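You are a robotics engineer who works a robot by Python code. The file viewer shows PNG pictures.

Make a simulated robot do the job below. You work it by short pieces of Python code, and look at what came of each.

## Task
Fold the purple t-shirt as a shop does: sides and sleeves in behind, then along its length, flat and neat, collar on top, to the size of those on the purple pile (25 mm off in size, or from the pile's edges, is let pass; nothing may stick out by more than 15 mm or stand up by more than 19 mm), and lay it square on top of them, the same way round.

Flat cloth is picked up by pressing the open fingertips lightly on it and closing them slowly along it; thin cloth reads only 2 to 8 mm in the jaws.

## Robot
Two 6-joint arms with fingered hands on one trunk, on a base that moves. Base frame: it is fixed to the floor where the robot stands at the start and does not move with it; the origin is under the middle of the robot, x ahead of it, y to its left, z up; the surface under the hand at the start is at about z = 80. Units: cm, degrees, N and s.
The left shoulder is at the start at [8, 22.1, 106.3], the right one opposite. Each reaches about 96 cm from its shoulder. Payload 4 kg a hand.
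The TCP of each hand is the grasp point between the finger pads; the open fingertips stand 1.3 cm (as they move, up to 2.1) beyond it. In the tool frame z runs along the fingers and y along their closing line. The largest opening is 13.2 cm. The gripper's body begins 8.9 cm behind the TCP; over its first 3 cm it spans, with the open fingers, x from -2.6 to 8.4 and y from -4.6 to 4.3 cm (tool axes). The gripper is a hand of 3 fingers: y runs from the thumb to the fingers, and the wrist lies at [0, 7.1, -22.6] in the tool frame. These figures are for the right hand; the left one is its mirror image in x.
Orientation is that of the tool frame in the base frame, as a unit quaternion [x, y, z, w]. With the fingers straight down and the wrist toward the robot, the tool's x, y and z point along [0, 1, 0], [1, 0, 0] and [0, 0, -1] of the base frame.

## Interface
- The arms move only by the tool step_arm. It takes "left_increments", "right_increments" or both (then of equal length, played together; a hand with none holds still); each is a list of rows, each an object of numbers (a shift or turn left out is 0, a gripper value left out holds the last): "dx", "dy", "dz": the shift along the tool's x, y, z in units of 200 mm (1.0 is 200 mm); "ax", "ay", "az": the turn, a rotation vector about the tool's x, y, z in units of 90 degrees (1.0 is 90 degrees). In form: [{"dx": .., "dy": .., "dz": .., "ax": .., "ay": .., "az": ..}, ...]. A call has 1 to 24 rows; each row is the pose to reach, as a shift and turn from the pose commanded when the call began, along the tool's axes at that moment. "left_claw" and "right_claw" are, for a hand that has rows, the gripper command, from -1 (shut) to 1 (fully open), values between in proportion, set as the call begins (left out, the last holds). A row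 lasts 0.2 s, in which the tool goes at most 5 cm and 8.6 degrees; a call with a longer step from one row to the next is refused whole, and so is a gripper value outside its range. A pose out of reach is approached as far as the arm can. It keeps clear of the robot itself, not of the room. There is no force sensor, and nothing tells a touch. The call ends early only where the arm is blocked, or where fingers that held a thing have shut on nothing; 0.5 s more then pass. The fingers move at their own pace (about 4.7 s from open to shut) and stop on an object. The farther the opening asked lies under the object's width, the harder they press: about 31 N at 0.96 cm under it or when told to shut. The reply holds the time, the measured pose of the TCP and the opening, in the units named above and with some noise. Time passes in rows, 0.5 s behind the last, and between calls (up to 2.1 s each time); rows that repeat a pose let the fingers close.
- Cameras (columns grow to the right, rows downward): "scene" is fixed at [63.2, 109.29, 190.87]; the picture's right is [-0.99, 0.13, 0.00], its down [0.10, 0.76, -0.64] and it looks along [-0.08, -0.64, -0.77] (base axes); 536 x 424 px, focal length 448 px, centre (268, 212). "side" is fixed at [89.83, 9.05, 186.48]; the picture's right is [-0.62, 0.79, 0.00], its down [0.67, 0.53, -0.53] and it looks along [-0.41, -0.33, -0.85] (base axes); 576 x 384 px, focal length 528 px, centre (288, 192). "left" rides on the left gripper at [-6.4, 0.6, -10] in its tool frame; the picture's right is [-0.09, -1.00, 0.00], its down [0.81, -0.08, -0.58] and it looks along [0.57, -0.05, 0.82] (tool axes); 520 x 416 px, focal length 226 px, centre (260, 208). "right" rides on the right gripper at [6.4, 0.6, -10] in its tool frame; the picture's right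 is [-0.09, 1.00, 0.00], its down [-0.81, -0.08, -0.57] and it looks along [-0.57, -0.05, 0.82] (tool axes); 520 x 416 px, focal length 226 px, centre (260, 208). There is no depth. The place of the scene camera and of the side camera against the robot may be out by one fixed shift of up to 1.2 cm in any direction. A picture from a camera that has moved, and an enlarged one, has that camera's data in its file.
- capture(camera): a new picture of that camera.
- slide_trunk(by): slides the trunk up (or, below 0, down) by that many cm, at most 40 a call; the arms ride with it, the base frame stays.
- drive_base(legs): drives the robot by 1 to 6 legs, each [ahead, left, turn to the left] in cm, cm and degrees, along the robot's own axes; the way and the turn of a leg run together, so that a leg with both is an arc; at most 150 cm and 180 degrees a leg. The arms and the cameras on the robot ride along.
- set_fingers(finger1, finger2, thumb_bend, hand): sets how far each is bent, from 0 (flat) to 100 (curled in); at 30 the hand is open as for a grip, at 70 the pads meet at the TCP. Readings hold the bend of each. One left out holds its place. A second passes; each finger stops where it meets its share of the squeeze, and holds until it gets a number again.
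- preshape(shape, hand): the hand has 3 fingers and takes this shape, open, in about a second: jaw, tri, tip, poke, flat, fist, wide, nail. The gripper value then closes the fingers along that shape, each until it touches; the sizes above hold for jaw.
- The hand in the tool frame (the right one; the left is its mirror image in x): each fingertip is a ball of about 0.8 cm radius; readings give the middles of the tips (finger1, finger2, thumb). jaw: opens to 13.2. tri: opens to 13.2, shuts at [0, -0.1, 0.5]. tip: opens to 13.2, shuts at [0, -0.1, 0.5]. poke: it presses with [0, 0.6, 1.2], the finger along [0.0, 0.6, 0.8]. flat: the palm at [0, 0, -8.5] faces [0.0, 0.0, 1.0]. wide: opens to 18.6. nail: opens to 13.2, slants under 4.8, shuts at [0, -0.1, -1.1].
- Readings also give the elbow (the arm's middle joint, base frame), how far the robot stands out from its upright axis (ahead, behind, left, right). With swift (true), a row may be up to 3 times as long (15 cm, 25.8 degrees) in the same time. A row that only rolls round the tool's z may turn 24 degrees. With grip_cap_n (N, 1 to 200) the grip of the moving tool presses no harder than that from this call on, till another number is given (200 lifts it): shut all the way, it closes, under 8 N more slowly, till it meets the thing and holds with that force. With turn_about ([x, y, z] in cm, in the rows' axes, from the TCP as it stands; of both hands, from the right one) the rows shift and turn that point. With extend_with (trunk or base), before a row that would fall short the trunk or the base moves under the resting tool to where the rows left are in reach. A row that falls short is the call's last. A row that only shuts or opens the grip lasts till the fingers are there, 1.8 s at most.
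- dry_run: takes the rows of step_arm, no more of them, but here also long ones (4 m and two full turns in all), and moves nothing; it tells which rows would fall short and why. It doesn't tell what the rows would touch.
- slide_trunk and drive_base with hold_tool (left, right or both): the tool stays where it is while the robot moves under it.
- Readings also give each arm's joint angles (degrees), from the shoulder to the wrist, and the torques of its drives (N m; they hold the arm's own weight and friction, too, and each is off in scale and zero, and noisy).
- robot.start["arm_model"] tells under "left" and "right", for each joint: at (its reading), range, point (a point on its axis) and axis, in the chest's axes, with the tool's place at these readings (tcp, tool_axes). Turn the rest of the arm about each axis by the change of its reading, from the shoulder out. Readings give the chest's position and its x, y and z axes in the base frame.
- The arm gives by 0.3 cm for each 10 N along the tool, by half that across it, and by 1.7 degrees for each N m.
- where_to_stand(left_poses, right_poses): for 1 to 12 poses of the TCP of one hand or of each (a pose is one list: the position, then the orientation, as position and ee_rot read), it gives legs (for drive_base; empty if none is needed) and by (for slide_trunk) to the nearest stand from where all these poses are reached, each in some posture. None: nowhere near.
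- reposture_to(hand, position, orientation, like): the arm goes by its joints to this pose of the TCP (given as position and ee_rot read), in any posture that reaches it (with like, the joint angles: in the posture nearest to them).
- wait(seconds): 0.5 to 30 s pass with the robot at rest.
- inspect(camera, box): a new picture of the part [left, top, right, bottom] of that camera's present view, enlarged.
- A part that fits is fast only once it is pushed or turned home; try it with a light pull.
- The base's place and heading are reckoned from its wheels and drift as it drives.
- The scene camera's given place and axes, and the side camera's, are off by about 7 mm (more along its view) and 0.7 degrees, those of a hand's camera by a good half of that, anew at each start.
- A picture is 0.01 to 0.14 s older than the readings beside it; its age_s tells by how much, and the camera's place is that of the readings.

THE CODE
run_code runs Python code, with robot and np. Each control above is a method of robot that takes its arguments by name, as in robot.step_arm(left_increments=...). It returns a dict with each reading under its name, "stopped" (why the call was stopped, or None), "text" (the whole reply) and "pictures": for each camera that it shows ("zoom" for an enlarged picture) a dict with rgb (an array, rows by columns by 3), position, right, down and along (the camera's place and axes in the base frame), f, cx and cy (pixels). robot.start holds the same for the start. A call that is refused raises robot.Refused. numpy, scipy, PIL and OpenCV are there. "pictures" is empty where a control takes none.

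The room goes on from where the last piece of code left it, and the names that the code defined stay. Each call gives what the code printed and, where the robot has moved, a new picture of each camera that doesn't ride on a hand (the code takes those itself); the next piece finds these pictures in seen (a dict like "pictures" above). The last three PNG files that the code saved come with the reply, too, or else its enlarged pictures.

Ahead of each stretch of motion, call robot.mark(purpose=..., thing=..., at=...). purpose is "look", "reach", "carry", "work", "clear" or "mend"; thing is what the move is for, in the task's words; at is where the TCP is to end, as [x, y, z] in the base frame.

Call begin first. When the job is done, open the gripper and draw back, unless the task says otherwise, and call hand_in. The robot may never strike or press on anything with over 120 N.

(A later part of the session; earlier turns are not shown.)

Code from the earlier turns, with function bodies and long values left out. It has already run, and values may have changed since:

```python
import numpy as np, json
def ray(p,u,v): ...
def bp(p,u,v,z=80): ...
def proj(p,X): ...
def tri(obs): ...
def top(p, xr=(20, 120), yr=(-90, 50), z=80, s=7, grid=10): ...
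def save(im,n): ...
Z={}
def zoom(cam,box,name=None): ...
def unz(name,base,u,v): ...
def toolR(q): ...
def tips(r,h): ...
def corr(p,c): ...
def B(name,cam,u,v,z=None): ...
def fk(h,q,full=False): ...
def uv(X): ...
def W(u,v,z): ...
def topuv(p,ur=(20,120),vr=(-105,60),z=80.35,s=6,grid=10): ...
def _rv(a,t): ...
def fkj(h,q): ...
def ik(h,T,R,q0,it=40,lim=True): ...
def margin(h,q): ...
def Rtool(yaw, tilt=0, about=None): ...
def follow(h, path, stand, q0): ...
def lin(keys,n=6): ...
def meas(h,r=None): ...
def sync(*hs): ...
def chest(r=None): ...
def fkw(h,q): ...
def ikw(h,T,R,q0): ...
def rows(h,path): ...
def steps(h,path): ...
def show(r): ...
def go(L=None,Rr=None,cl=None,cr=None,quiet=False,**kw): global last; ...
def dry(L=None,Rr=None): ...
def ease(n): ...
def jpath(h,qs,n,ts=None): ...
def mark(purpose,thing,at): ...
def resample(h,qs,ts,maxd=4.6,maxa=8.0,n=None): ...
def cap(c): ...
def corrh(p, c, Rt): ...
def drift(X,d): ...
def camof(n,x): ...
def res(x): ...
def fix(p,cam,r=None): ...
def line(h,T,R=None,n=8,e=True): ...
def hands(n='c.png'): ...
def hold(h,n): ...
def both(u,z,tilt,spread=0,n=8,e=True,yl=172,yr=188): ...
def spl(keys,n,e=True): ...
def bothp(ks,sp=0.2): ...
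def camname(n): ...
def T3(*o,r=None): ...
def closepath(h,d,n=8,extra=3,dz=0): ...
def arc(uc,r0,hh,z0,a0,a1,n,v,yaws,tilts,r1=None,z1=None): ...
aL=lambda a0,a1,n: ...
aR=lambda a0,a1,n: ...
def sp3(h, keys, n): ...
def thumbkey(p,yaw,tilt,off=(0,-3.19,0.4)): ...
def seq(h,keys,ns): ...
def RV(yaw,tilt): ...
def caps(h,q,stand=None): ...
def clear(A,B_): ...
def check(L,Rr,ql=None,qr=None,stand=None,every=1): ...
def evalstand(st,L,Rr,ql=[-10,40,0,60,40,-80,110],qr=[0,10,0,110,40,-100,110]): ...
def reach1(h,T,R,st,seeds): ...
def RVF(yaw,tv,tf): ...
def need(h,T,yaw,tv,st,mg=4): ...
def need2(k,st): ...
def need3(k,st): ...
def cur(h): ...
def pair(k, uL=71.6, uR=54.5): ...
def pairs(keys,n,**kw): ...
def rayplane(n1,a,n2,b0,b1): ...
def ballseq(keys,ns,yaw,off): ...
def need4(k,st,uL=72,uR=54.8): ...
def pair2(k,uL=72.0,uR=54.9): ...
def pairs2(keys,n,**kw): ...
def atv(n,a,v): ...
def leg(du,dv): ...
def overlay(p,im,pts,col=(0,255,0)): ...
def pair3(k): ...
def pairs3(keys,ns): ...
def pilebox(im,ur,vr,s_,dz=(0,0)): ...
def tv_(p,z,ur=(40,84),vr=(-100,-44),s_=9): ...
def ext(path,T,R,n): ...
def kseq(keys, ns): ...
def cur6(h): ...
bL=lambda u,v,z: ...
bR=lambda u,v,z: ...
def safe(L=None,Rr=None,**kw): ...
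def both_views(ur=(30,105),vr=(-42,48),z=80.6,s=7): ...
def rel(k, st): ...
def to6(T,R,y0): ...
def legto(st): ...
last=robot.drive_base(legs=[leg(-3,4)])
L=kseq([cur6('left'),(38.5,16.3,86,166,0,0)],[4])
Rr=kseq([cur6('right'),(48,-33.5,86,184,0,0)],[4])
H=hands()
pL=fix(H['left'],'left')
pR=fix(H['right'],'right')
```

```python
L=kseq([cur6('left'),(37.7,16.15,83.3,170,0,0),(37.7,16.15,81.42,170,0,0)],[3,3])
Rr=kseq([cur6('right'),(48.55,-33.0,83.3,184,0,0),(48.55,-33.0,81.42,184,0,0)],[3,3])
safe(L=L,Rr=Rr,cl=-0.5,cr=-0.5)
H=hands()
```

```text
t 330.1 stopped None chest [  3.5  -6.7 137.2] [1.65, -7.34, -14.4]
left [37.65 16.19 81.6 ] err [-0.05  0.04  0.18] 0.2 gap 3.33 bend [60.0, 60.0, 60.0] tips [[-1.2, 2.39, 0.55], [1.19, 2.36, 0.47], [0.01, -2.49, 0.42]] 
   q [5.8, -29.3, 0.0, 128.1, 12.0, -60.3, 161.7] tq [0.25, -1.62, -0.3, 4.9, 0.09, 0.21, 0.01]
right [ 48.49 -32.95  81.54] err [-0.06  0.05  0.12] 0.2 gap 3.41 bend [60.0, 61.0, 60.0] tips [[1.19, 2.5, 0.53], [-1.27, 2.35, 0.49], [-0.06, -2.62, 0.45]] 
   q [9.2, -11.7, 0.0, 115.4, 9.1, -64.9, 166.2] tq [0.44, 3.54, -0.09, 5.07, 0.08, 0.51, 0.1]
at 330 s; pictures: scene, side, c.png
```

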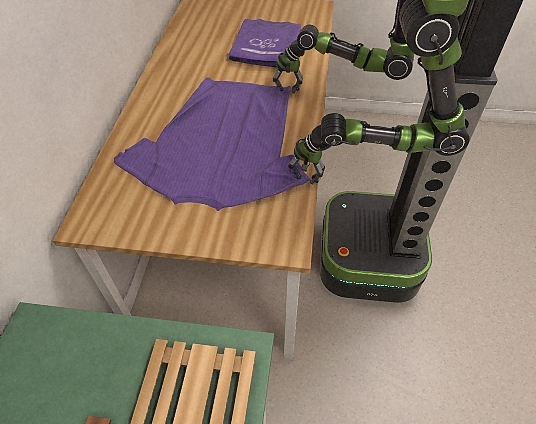

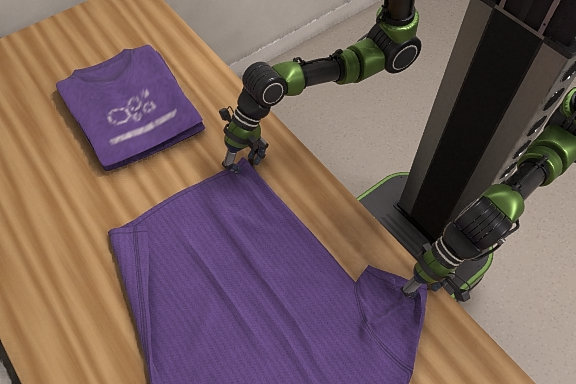

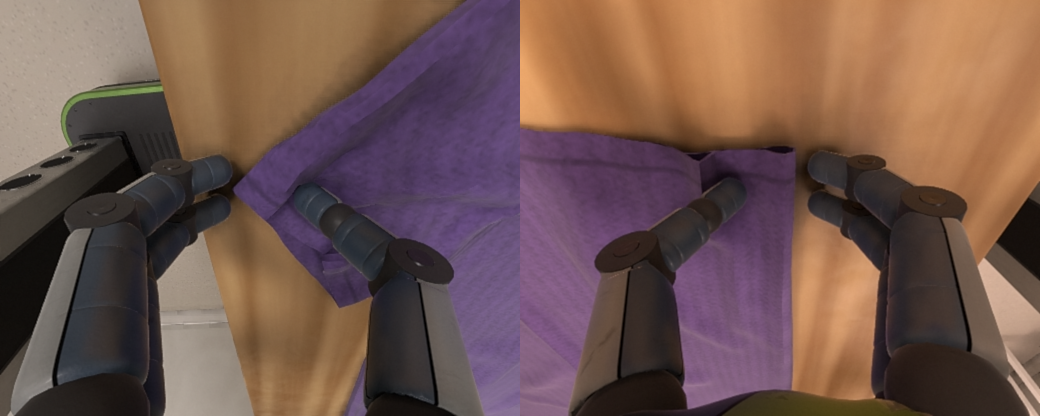

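```python
go(L=closepath('left',-1.65,7,3),Rr=closepath('right',-1.65,7,3),cl=-1,cr=-1)
H=hands()
```

```text
t 332.7 stopped None chest [  3.5  -6.7 137.2] [1.65, -7.34, -14.4]
left [39.33 15.9  81.59] err [0.01 0.04 0.17] 0.2 gap 0.0 bend [71.0, 71.0, 70.0] tips [[-1.22, 0.57, 0.5], [1.22, 0.35, 0.62], [-0.02, -0.75, 0.37]] 
   q [4.5, -26.5, 0.0, 126.5, 10.9, -61.2, 163.4] tq [0.55, -0.02, -0.15, 5.2, -0.03, 0.09, -0.06]
right [ 50.13 -32.79  81.54] err [-0.06  0.09  0.12] 0.2 gap 0.0 bend [71.0, 70.0, 70.0] tips [[1.16, 0.53, 0.52], [-1.2, 0.74, 0.62], [-0.01, -0.89, 0.36]] 
   q [8.5, -9.3, 0.0, 113.2, 8.6, -64.9, 167.0] tq [0.26, 3.58, 0.01, 4.78, -0.12, 0.35, 0.0]
at 333 s; pictures: scene, side, c.png
```

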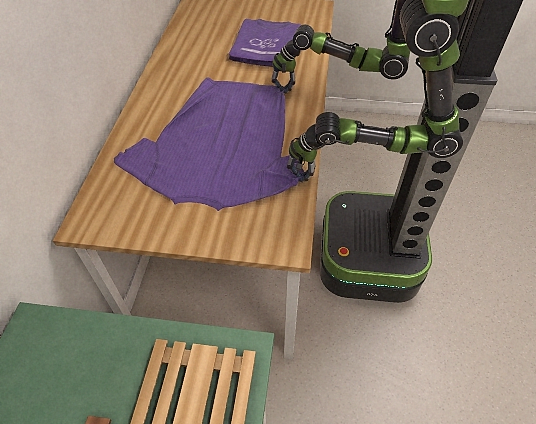

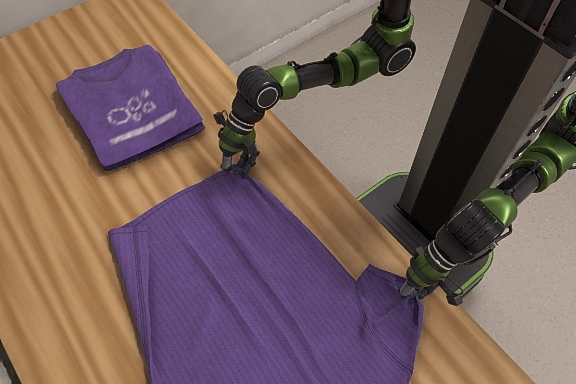

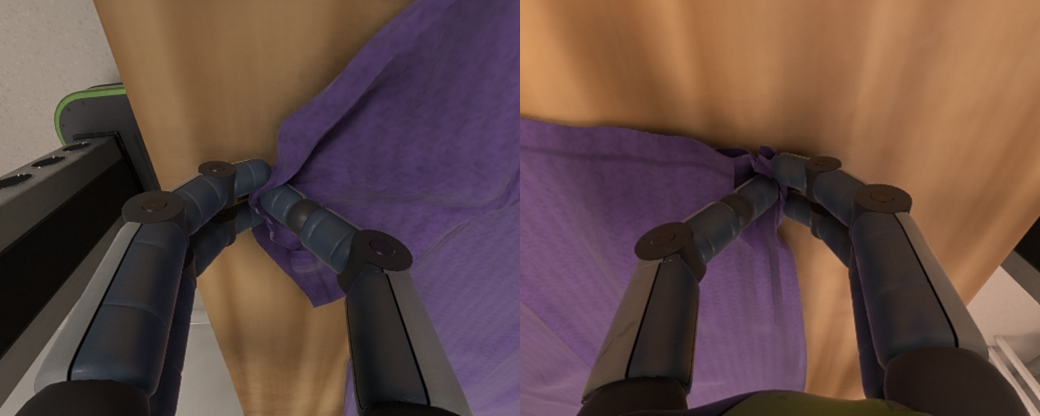

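```python
mark('work','purple t-shirt',(76,15,83))
L=kseq([cur6('left'),(38.3,16,83.3,169,0,0),(34.3,16.2,84,168,0,0)],[2,4])
Rr=kseq([cur6('right'),(49,-33,83.3,184,0,0),(43.3,-33.2,84,185,0,0)],[2,4])
check(L,Rr,every=3)
safe(L=L,Rr=Rr)
both_views(ur=(30,112))
```

```text
[38.9 15.9 82.6] [  5. -27. 128.  11. -63. 163.] 0.0 [  9.  -9. 115.   9. -67. 167.] 0.0 clr 32.8 elb [ -2.  14. 102.] [  9. -28. 100.]
[36.6 16.1 83.8] [  6. -30. 132.  13. -64. 160.] 0.0 [ 10. -14. 121.  10. -68. 166.] 0.0 clr 31.9 elb [ -4.  14. 103.] [  6. -28. 100.]
[34.3 16.2 84. ] [  8. -34. 135.  14. -63. 158.] 0.0 [ 12. -19. 125.  11. -68. 163.] 0.0 clr 30.3 elb [ -7.  13. 104.] [  3. -27. 100.]
t 334.6 stopped None chest [  3.5  -6.7 137.2] [1.65, -7.34, -14.4]
left [34.23 16.23 84.03] err [-0.07  0.03  0.03] 0.1 gap 0.0 bend [71.0, 71.0, 70.0] tips [[-1.22, 0.57, 0.5], [1.22, 0.35, 0.62], [-0.02, -0.75, 0.37]] 
   q [7.8, -34.8, 0.0, 135.1, 14.4, -62.7, 157.7] tq [0.74, -2.25, -0.03, 7.41, 0.17, 0.37, -0.03]
right [ 43.19 -33.1   84.08] err [-0.11  0.1   0.08] 0.2 gap 0.0 bend [71.0, 71.0, 70.0] tips [[1.24, 0.5, 0.64], [-1.09, 0.62, 0.47], [0.01, -0.7, 0.38]] 
   q [11.8, -19.4, 0.0, 125.9, 11.4, -68.0, 162.9] tq [0.55, 2.21, 0.21, 5.76, -0.08, 0.22, 0.13]
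at 335 s; pictures: scene, side, sc2.png, sd1.png, t.png
```

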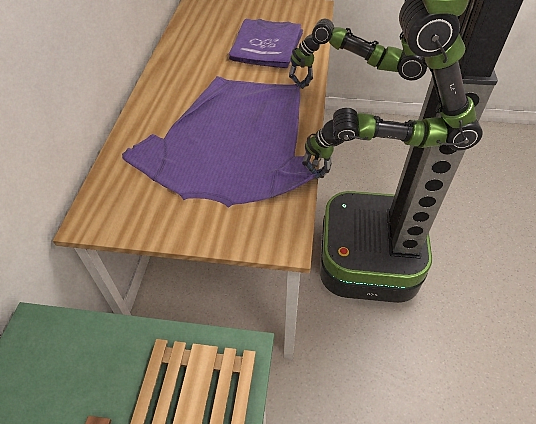

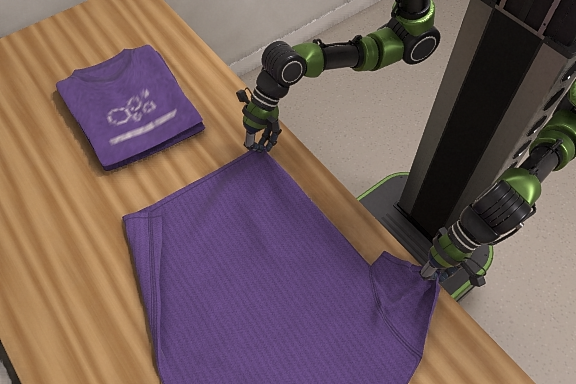

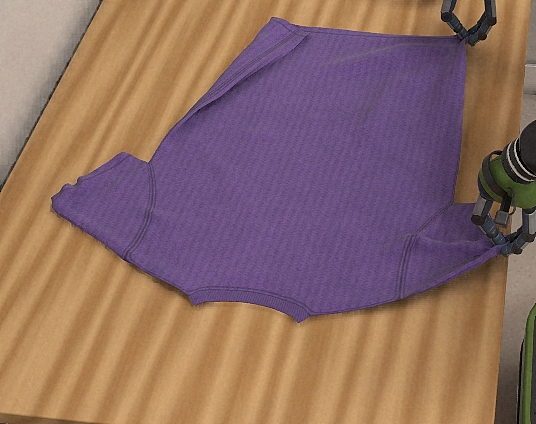

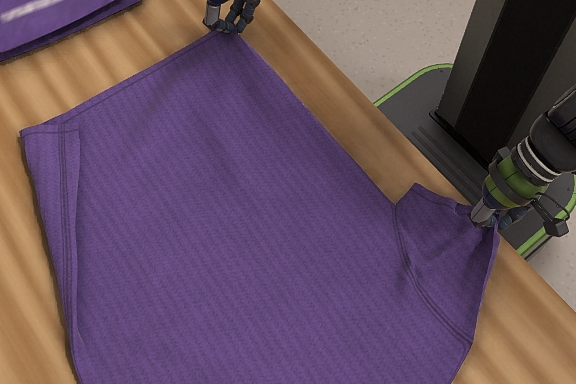

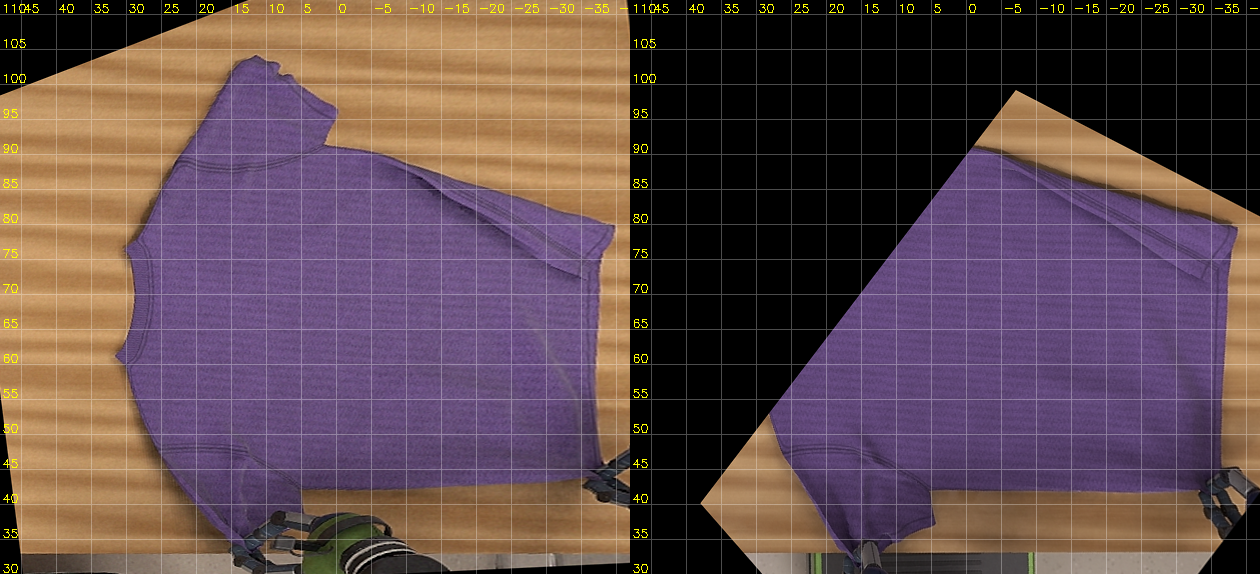

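```python
def arcpts(foot,nrm,R0,R1,a0,a1,n,z0=80.9):
    out=[]
    for t in ease(n):
        a=np.radians(a0+(a1-a0)*t);R_=R0+(R1-R0)*t
        out.append(np.array([foot[0]-nrm[0]*R_*np.cos(a),foot[1]-nrm[1]*R_*np.cos(a),z0+R_*np.sin(a)]))
    return out
nrm=(0.997,-0.078)
aL_=arcpts((54.6,14.6),nrm,20.5,17.3,8.7,160,22);aR_=arcpts((50.85,-33.7),nrm,8.3,6.8,22,145,22)
sq=lambda p,f:np.array([p[0],p[1],80.9+(p[2]-80.9)*f])
L=[(sq(p,1-0.1*np.sin(np.pi*(i+1)/22)),RVF(168-3*min(1,i/6),0,0)) for i,p in enumerate(aL_)]
Rr=[(p,RVF(185,0,0)) for p in aR_]
check(L,Rr,every=3);r=dry(L=L,Rr=Rr)
```

```text
[34.7 16.2 85.3] [  7. -33. 136.  14. -65. 159.] 0.0 [ 11. -19. 126.  11. -69. 163.] 0.0 clr 30.4 elb [ -6.  13. 104.] [  3. -27. 100.]
[37.1 16.  90.1] [  6. -27. 141.  13. -76. 161.] 0.0 [ 11. -16. 127.  11. -72. 164.] 0.0 clr 30.9 elb [ -2.  14. 102.] [  5. -27. 100.]
[42.3 15.6 94.8] [  4. -14. 141.  13. -89. 164.] 0.0 [ 11. -12. 126.  10. -75. 165.] 0.0 clr 31.9 elb [  6.  15. 100.] [  7. -28. 100.]
[49.9 15.  97.6] [  2.   1. 132.  11. -94. 167.] 0.0 [ 10.  -8. 123.  10. -77. 166.] 0.0 clr 33.2 elb [ 15.  16. 100.] [ 10. -29. 100.]
[58.3 14.3 97.3] [  1.  12. 117.  10. -90. 168.] 0.0 [ 10.  -4. 119.   9. -77. 167.] 0.0 clr 33.2 elb [ 22.  16. 101.] [ 13. -29. 100.]
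[65.1 13.8 94.5] [  0.  19. 102.  10. -82. 167.] 0.0 [  9.  -1. 114.   9. -75. 166.] 0.0 clr 33.2 elb [ 27.  15. 103.] [ 15. -29. 100.]
[69.1 13.5 90.4] [ -0.  22.  89.  10. -72. 165.] 0.0 [  9.   1. 110.   9. -72. 166.] 0.0 clr 33.2 elb [ 29.  15. 104.] [ 16. -29. 100.]
[70.8 13.3 86.8] [ -1.  24.  80.  10. -66. 164.] 0.0 [  9.   2. 107.   9. -70. 166.] 0.0 clr 33.2 elb [ 30.  15. 105.] [ 16. -30. 100.]
every row is in reach
left fingertips at the last pose, as now bent (base frame): [[72.1, -3.7, 86.4], [71.0, -5.8, 86.3], [72.5, -5.3, 86.5]]
right fingertips at the last pose, as now bent (base frame): [[45.2, -48.3, 84.3], [45.5, -45.9, 84.4], [46.6, -47.3, 84.5]]
at 335 s; pictures: scene, side
```

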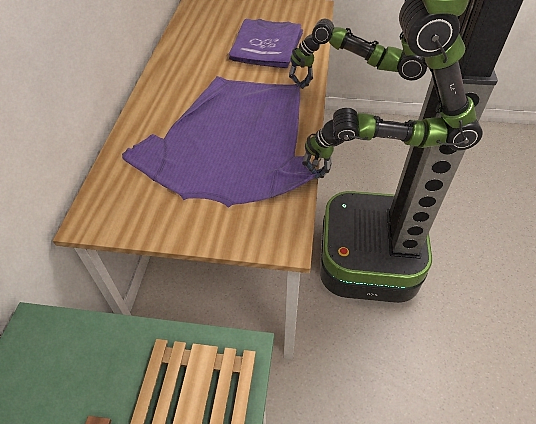

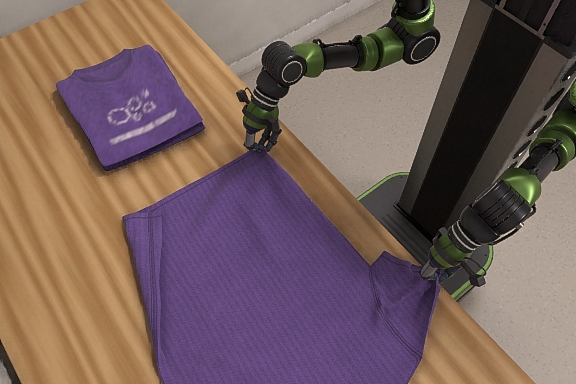

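```python
safe(L=L,Rr=Rr)
both_views(ur=(35,112))
```

```text
t 339.6 stopped None chest [  3.8  -6.7 137.2] [1.65, -7.34, -14.4]
left [70.72 13.42 86.86] err [-0.09  0.09  0.04] 0.1 gap 0.0 bend [71.0, 71.0, 70.0] tips [[-1.22, 0.57, 0.5], [1.22, 0.35, 0.62], [-0.02, -0.75, 0.37]] 
   q [-0.4, 23.2, 0.0, 82.0, 10.4, -66.4, 164.3] tq [0.18, 16.9, -0.13, 7.09, 0.15, 0.58, -0.02]
right [ 56.3  -34.05  84.86] err [-0.1   0.09  0.06] 0.0 gap 0.0 bend [71.0, 71.0, 70.0] tips [[1.24, 0.5, 0.64], [-1.09, 0.62, 0.47], [0.01, -0.7, 0.38]] 
   q [9.3, 0.9, 0.0, 108.4, 9.5, -70.4, 166.0] tq [0.19, 7.57, -0.42, 5.95, 0.02, 0.59, 0.12]
at 340 s; pictures: scene, side, sc2.png, sd1.png, t.png
```

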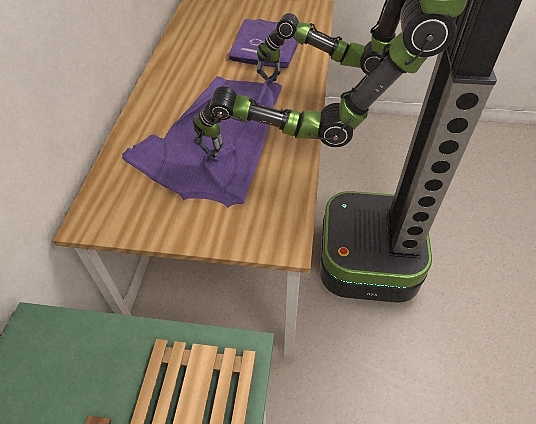

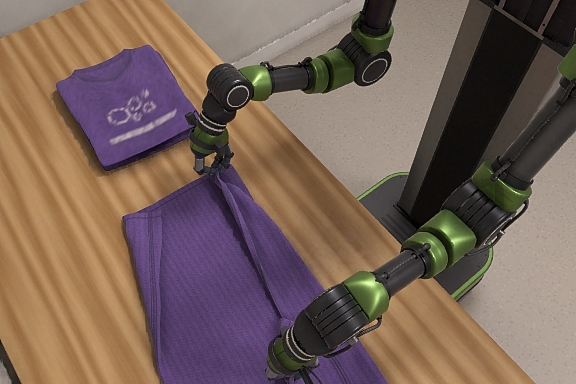

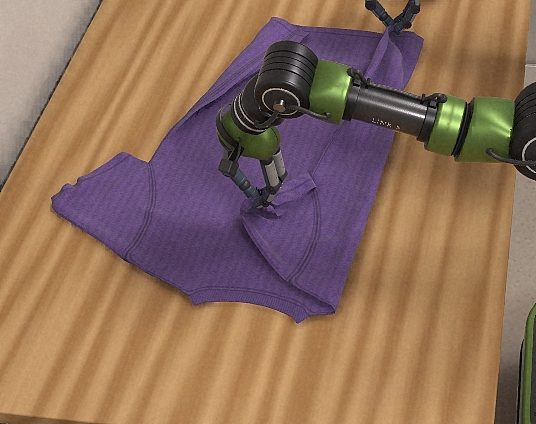

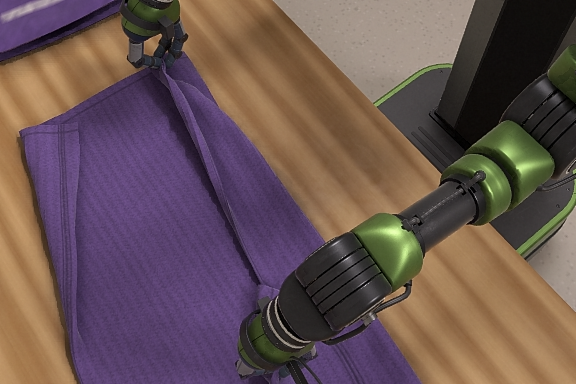

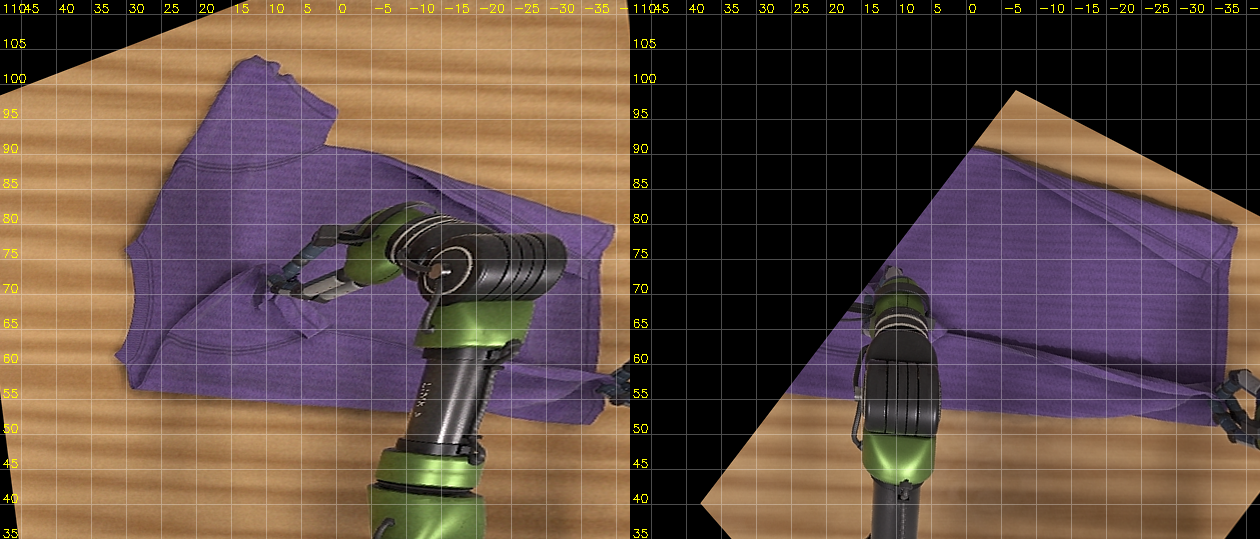

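```python
H=hands();zoom('scene',[190,135,260,195],'sc3');zoom('side',[180,140,280,230],'sd3');
```

```text
at 340 s; pictures: c.png, sc3.png, sd3.png
```

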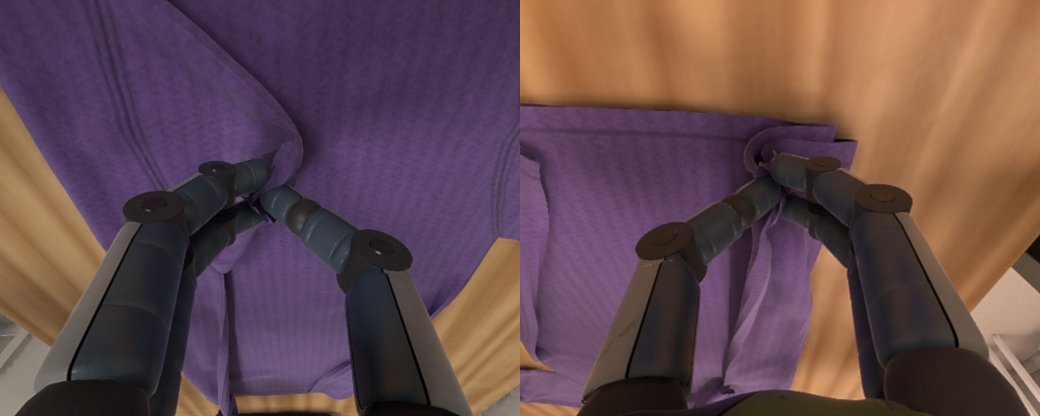

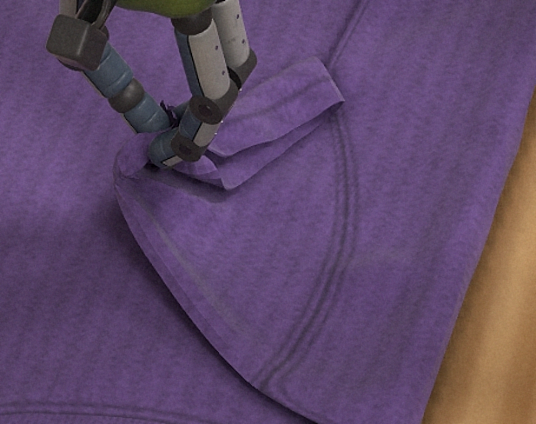

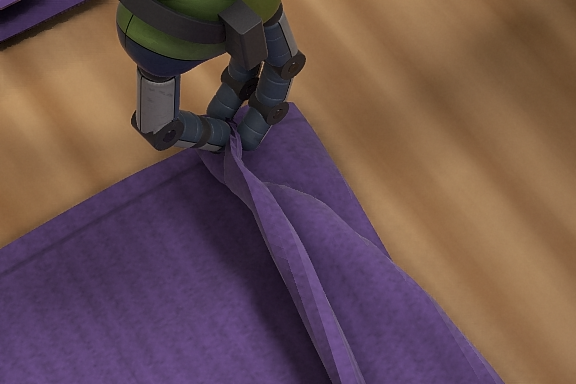

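```python
L=kseq([cur6('left'),(72.0,13.2,83.0,165,0,0)],[3]);Rr=kseq([cur6('right'),(57.5,-34.2,82.7,185,0,0)],[3])
safe(L=L,Rr=Rr,quiet=True)
mark('clear','purple t-shirt',(70,11,88))
L=kseq([cur6('left'),(73.0,13.0,83.1,165,0,0),(72.5,12.5,88,165,0,0)],[5,4]);Rr=kseq([cur6('right'),(58.5,-34.2,82.8,185,0,0),(58.5,-34.2,88,185,0,0)],[5,4])
safe(L=L,Rr=Rr,cl=-0.5,cr=-0.5)
H=hands();zoom('scene',[190,135,260,195],'sc3');zoom('side',[180,140,340,330],'sd3');
```

```text
t 343.4 stopped None chest [  3.8  -6.7 137.2] [1.65, -7.34, -14.4]
left [72.43 12.59 88.08] err [-0.07  0.09  0.08] 0.1 gap 3.46 bend [60.0, 60.0, 60.0] tips [[-1.21, 2.4, 0.52], [1.23, 2.56, 0.48], [-0.01, -2.56, 0.41]] 
   q [-1.3, 26.3, 0.0, 79.3, 9.8, -66.5, 165.3] tq [0.97, 17.96, -0.12, 6.95, 0.13, 0.42, 0.04]
right [ 58.45 -34.12  88.08] err [-0.05  0.08  0.08] 0.2 gap 3.25 bend [60.0, 60.0, 60.0] tips [[1.29, 2.44, 0.51], [-1.19, 2.43, 0.52], [0.03, -2.55, 0.37]] 
   q [8.9, 5.3, 0.0, 108.9, 9.0, -75.0, 167.1] tq [1.1, 9.29, 0.01, 5.89, 0.1, 0.32, 0.05]
at 343 s; pictures: scene, side, c.png, sc3.png, sd3.png
```

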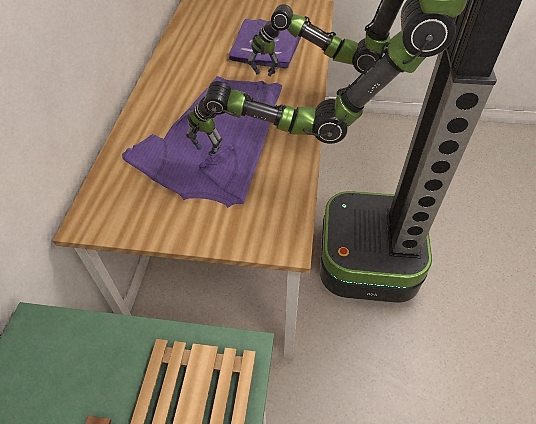

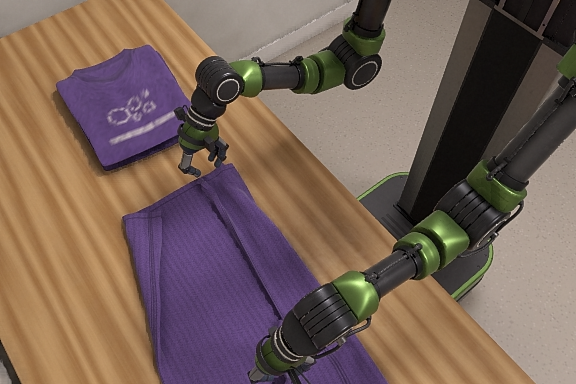

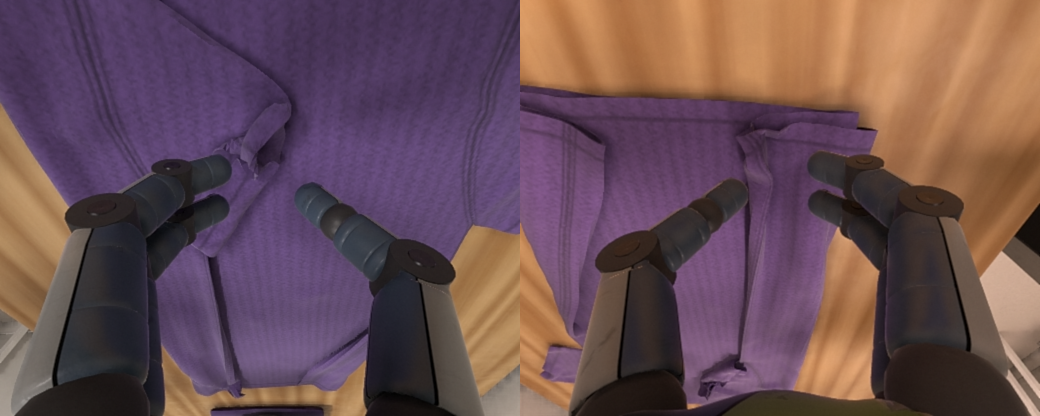

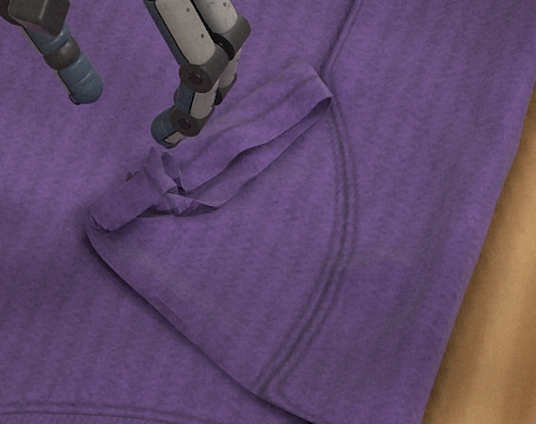

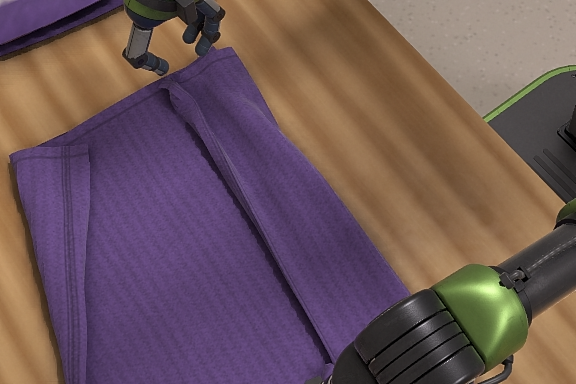

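```python
zoom('left',[170,80,330,280],'l1');zoom('right',[180,90,380,260],'r1');zoom('side',[190,150,260,215],'sd3')
```

```text
at 343 s; pictures: l1.png, r1.png, sd3.png
```

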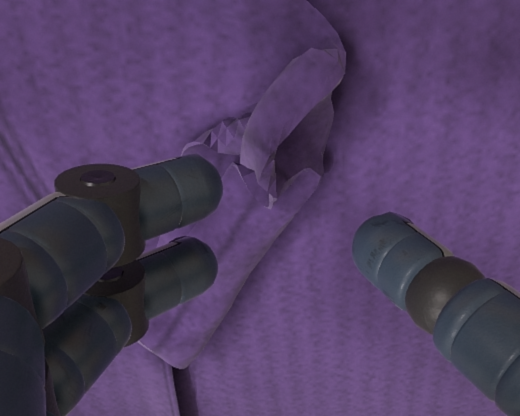

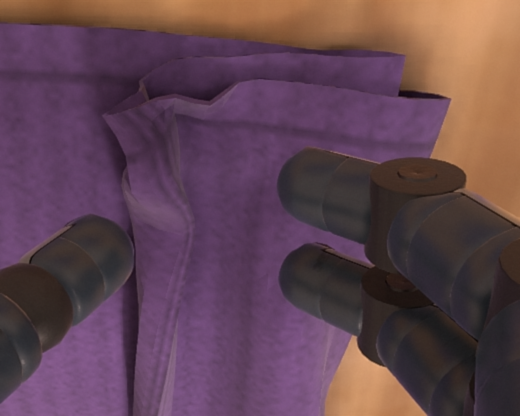

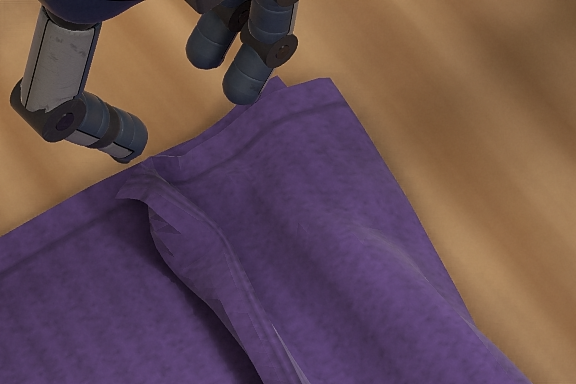

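```python
for n,a,b in(('B',(140,345),(333,97)),('foldA',(182,368),(312,62)),('foldT',(340,55),(90,222)),('nub',(272,205),(160,150)),('edge',(185,148),(213,207))):print(n,T3(('l1',)+a,('sc3',)+b))
print('hem nub',T3(('r1',104,115),('sd3',116,196)));print('hem curl',T3(('r1',192,215),('sd3',225,240)))
pp=fix(Z['r1'],'right');print([uv(bp(pp,x,y,81.8)).round(1) for x,y in((135,300),(185,300),(135,400),(177,400))])
```

```text
B (array([64.07,  4.38, 81.43]), array([0.27, 0.27]))
foldA (array([65.58,  2.37, 81.58]), array([0.06, 0.06]))
foldT (array([74.5 , 15.46, 81.72]), array([0.24, 0.24]))
nub (array([71.66, 11.  , 82.67]), array([0.08, 0.08]))
edge (array([68.69, 13.08, 81.08]), array([0.09, 0.09]))
hem nub (array([ 61.44, -35.22,  82.29]), array([0.03, 0.03]))
hem curl (array([ 58.94, -31.44,  81.28]), array([0.12, 0.12]))
[array([ 61.2, -28.2]), array([ 59.4, -28.2]), array([ 61.6, -23. ]), array([ 59.9, -23. ])]
at 343 s; pictures: none, as the robot has not moved
```

```python
def pinpose(F,yaw,s,dh,zb):
    d=-np.array([np.cos(np.radians(yaw)),np.sin(np.radians(yaw)),0]);t=np.degrees(np.arcsin(np.clip(dh/s,-.5,.5)))
    R=Rtool(yaw,t,about=d);return np.array([F[0],F[1],zb])-R@np.array([0,s/2,0.5]),R
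mark('mend','purple t-shirt',(70.8,11.6,81.8))
FL=(65.4,15.4);FR=(55.0,-32.0)
pl0=pinpose(FL,145,2.9,0.35,81.2);pr0_=pinpose(FR,184,2.9,0.35,81.2)
L=ext(line('left',pl0[0]+[0,0,2.5],pl0[1],5),pl0[0],pl0[1],3);Rr=ext(line('right',pr0_[0]+[0,0,2.5],pr0_[1],5),pr0_[0],pr0_[1],3)
safe(L=L,Rr=Rr,cl=-0.8,cr=-0.8)
H=hands();zoom('scene',[190,135,260,195],'sc3');
```

```text
t 345.5 stopped None chest [  3.7  -6.7 137.2] [1.65, -7.34, -14.4]
left [66.51 14.72 81.98] err [-0.02  0.11  0.11] 0.3 gap 1.35 bend [66.0, 67.0, 66.0] tips [[-1.22, 1.46, 0.46], [1.14, 1.36, 0.5], [-0.02, -1.61, 0.34]] 
   q [5.6, 14.3, 0.0, 85.1, 31.9, -64.2, 134.5] tq [-0.22, 13.14, 0.05, 5.52, 0.27, 0.32, 0.21]
right [ 56.29 -31.8   81.98] err [-0.08  0.11  0.11] 0.4 gap 1.25 bend [66.0, 67.0, 66.0] tips [[1.21, 1.39, 0.48], [-1.18, 1.4, 0.53], [-0.06, -1.47, 0.41]] 
   q [6.7, -4.4, 0.0, 107.5, 9.4, -56.9, 167.9] tq [0.57, 5.49, 0.14, 5.52, -0.02, 0.62, 0.07]
at 346 s; pictures: scene, side, c.png, sc3.png
```

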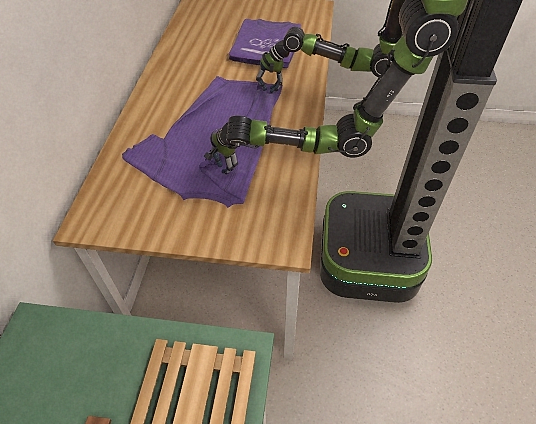

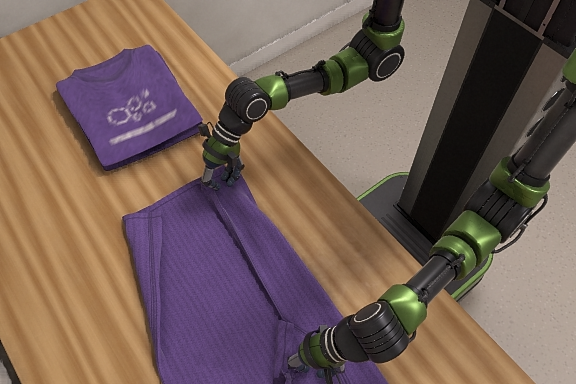

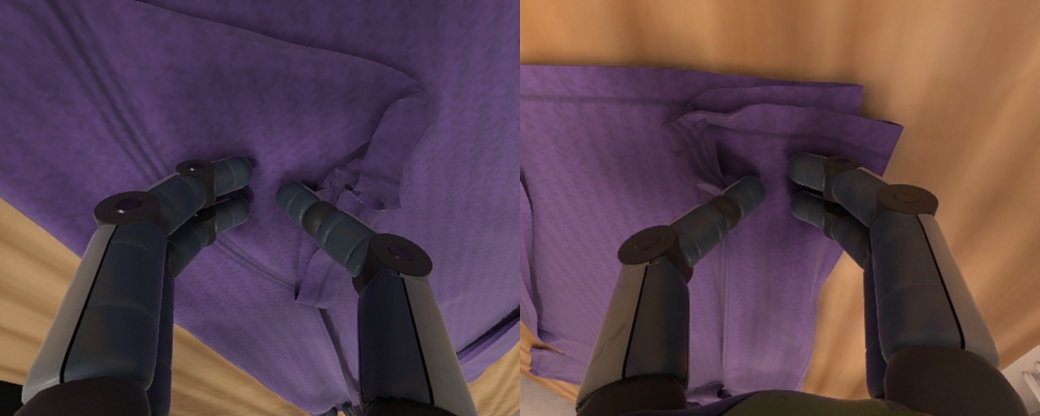

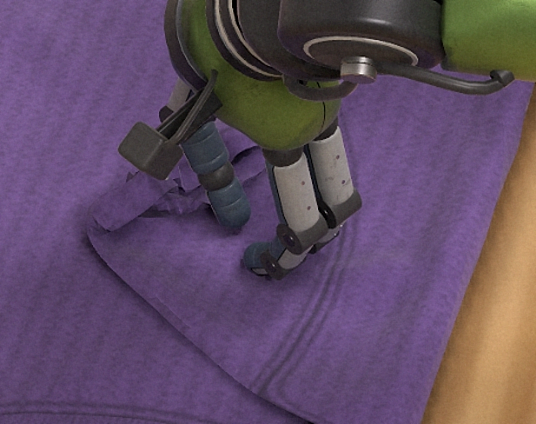

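```python
n=19
L=[pinpose(FL,145,min(13.1,2.9+0.56*(i+1)),np.interp(2.9+0.56*(i+1),[2.9,8,13],[0.4,0.45,0.3]),81.05) for i in range(n)]
Rr=[pinpose(FR,184,min(10.2,2.9+0.56*(i+1)),np.interp(2.9+0.56*(i+1),[2.9,6,10],[0.4,0.4,0.25]),81.05) for i in range(n)]
safe(L=L,Rr=Rr,cl=0.74,cr=0.3)
H=hands();zoom('scene',[185,135,260,195],'sc3');
```

```text
t 349.9 stopped None chest [  3.7  -6.7 137.2] [1.65, -7.34, -14.4]
left [70.71 11.77 81.87] err [-0.05  0.12  0.17] 0.2 gap 11.65 bend [35.0, 35.0, 35.0] tips [[-1.19, 6.52, 0.51], [1.21, 6.55, 0.5], [0.02, -6.7, 0.36]] 
   q [0.4, 23.8, 0.0, 72.5, 25.5, -63.3, 139.5] tq [-0.49, 17.1, -0.02, 5.69, 0.41, 0.7, 0.0]
right [ 59.97 -31.5   81.84] err [-0.11  0.14  0.17] 0.1 gap 8.58 bend [44.0, 44.0, 43.0] tips [[1.22, 5.1, 0.49], [-1.22, 5.1, 0.52], [-0.06, -5.2, 0.46]] 
   q [5.0, 4.4, 0.0, 99.0, 6.5, -62.4, 170.4] tq [0.05, 7.88, 0.06, 5.19, 0.09, 0.77, 0.13]
at 350 s; pictures: scene, side, c.png, sc3.png
```

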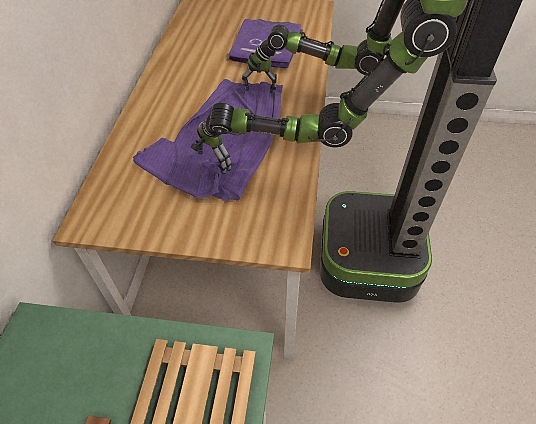

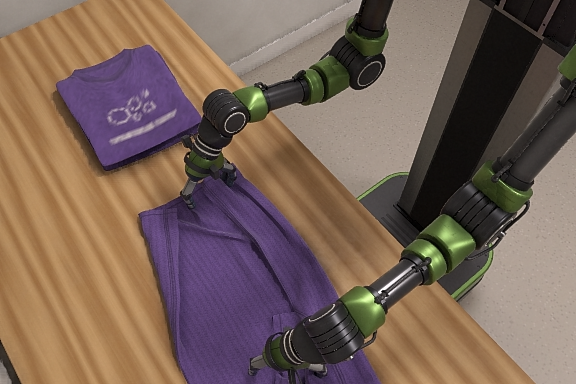

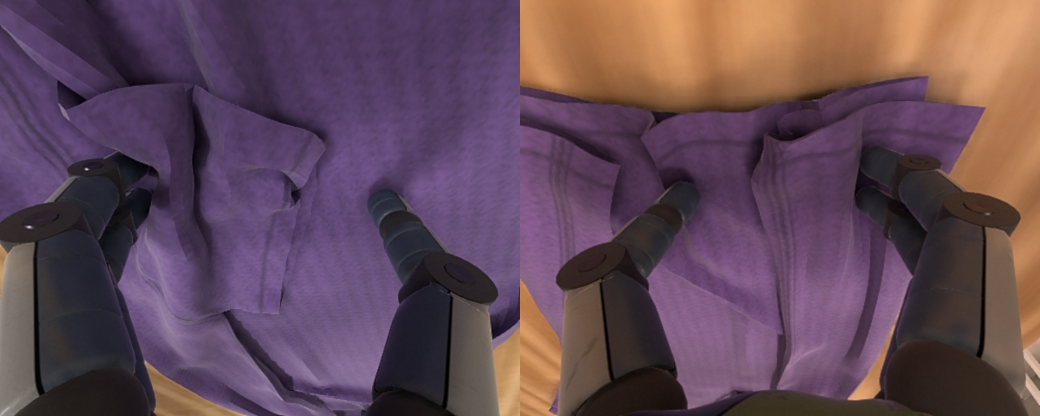

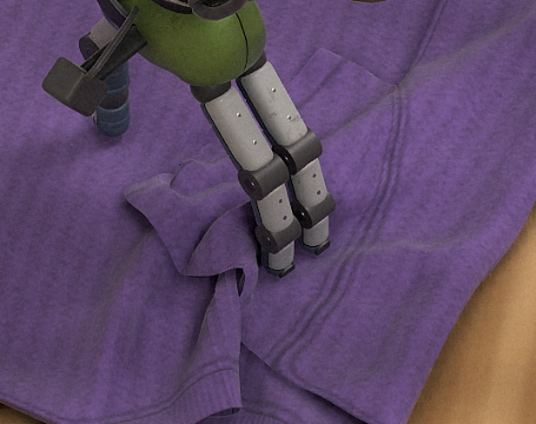

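```python
mark('clear','purple t-shirt',(75,12,92))
cl_=cur6('left');cr_=cur6('right')
L=kseq([cl_,(cl_[0],cl_[1],85.5,146,0,0),(72,11,92,150,0,0)],[3,3]);Rr=kseq([cr_,(cr_[0],cr_[1],85.5,185,0,0),(62,-33,92,187,0,0)],[3,3])
safe(L=L,Rr=Rr,cl=-0.45,cr=-0.45)
H=hands();both_views(ur=(35,112))
```

```text
t 351.7 stopped None chest [  3.8  -6.7 137.2] [1.65, -7.34, -14.4]
left [71.94 11.05 92.1 ] err [-0.06  0.05  0.1 ] 0.3 gap 3.51 bend [60.0, 60.0, 60.0] tips [[-1.16, 2.49, 0.49], [1.24, 2.58, 0.39], [-0.01, -2.42, 0.31]] 
   q [-1.1, 27.8, 0.0, 83.7, 19.0, -75.6, 152.1] tq [-0.02, 18.68, -0.48, 7.41, 0.19, 0.4, 0.04]
right [ 61.96 -32.94  92.09] err [-0.04  0.06  0.09] 0.2 gap 3.67 bend [59.0, 59.0, 59.0] tips [[1.29, 2.65, 0.48], [-1.17, 2.62, 0.52], [0.0, -2.72, 0.39]] 
   q [7.0, 12.2, 0.0, 107.2, 8.8, -79.9, 168.0] tq [0.41, 10.9, 0.09, 5.12, 0.06, 0.41, 0.15]
at 352 s; pictures: scene, side, sc2.png, sd1.png, t.png
```

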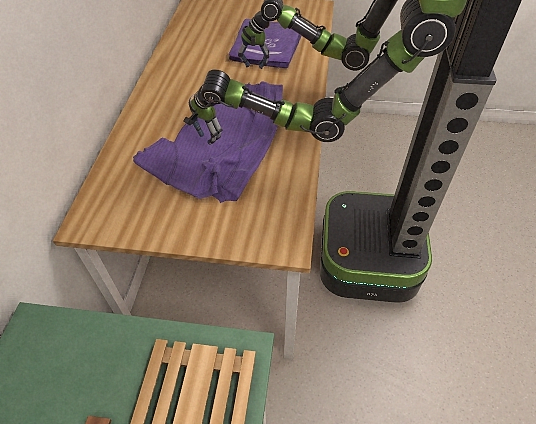

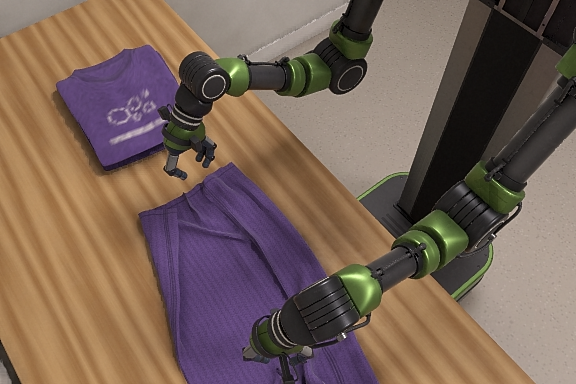

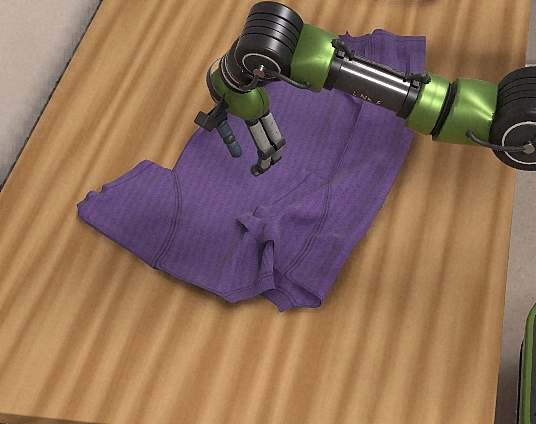

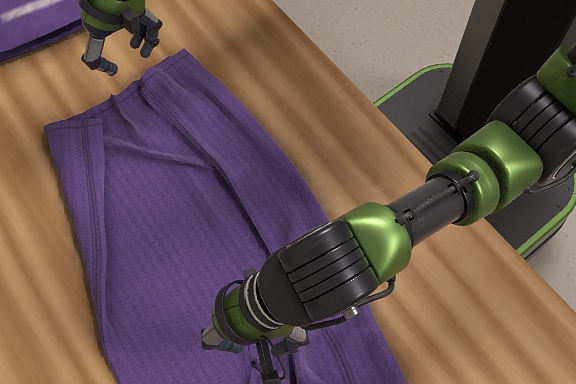

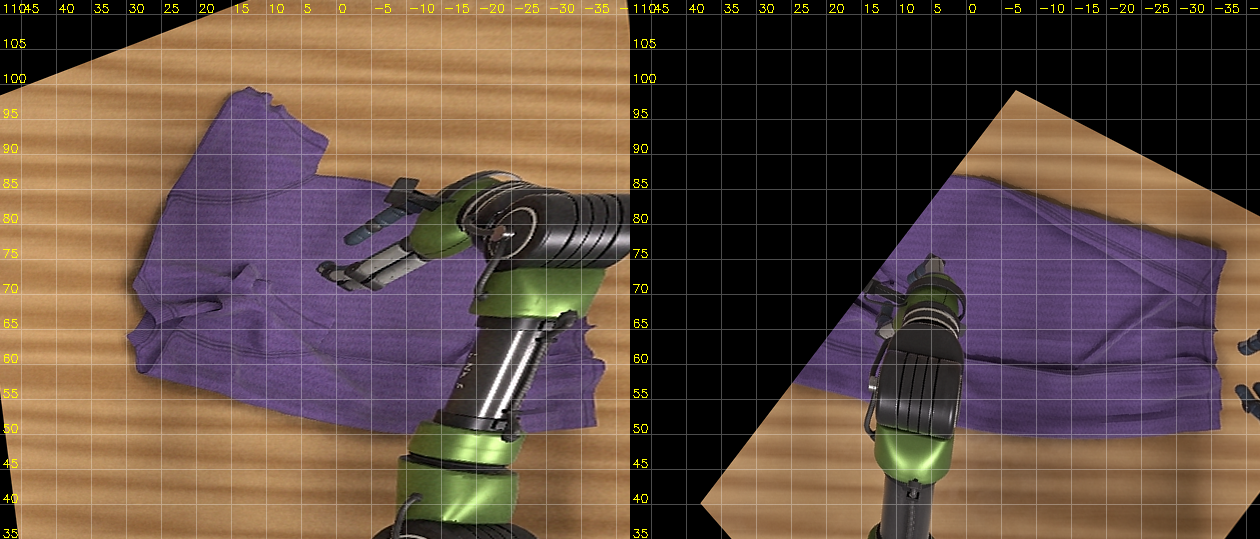

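```python
mark('mend','purple t-shirt',(67.5,24,81.8))
L=kseq([cur6('left'),(67.5,24,88,172,0,0)],[6]);Rr=kseq([cur6('right'),(63,-33,87,187,0,0)],[6])
safe(L=L,Rr=Rr,cl=0.0,cr=0.15)
H=hands();zoom('scene',[185,150,255,210],'sc3');zoom('side',[130,150,260,260],'sd3')
```

```text
t 353.5 stopped None chest [  3.8  -6.6 137.2] [1.65, -7.34, -14.4]
left [67.44 24.13 88.04] err [-0.06  0.13  0.04] 0.2 gap 6.53 bend [50.0, 50.0, 50.0] tips [[-1.18, 4.16, 0.49], [1.23, 4.07, 0.5], [-0.01, -4.22, 0.42]] 
   q [11.0, 19.6, 0.0, 89.5, 13.1, -70.8, 160.8] tq [0.61, 15.68, 0.17, 6.43, 0.06, 0.57, 0.05]
right [ 62.97 -32.9   87.04] err [-0.03  0.1   0.04] 0.2 gap 7.51 bend [47.0, 47.0, 47.0] tips [[1.26, 4.51, 0.48], [-1.23, 4.65, 0.51], [0.01, -4.69, 0.39]] 
   q [6.8, 11.2, 0.0, 99.5, 9.0, -71.5, 166.8] tq [-0.04, 10.9, 0.05, 5.68, 0.0, 0.51, 0.13]
at 354 s; pictures: scene, side, c.png, sc3.png, sd3.png
```

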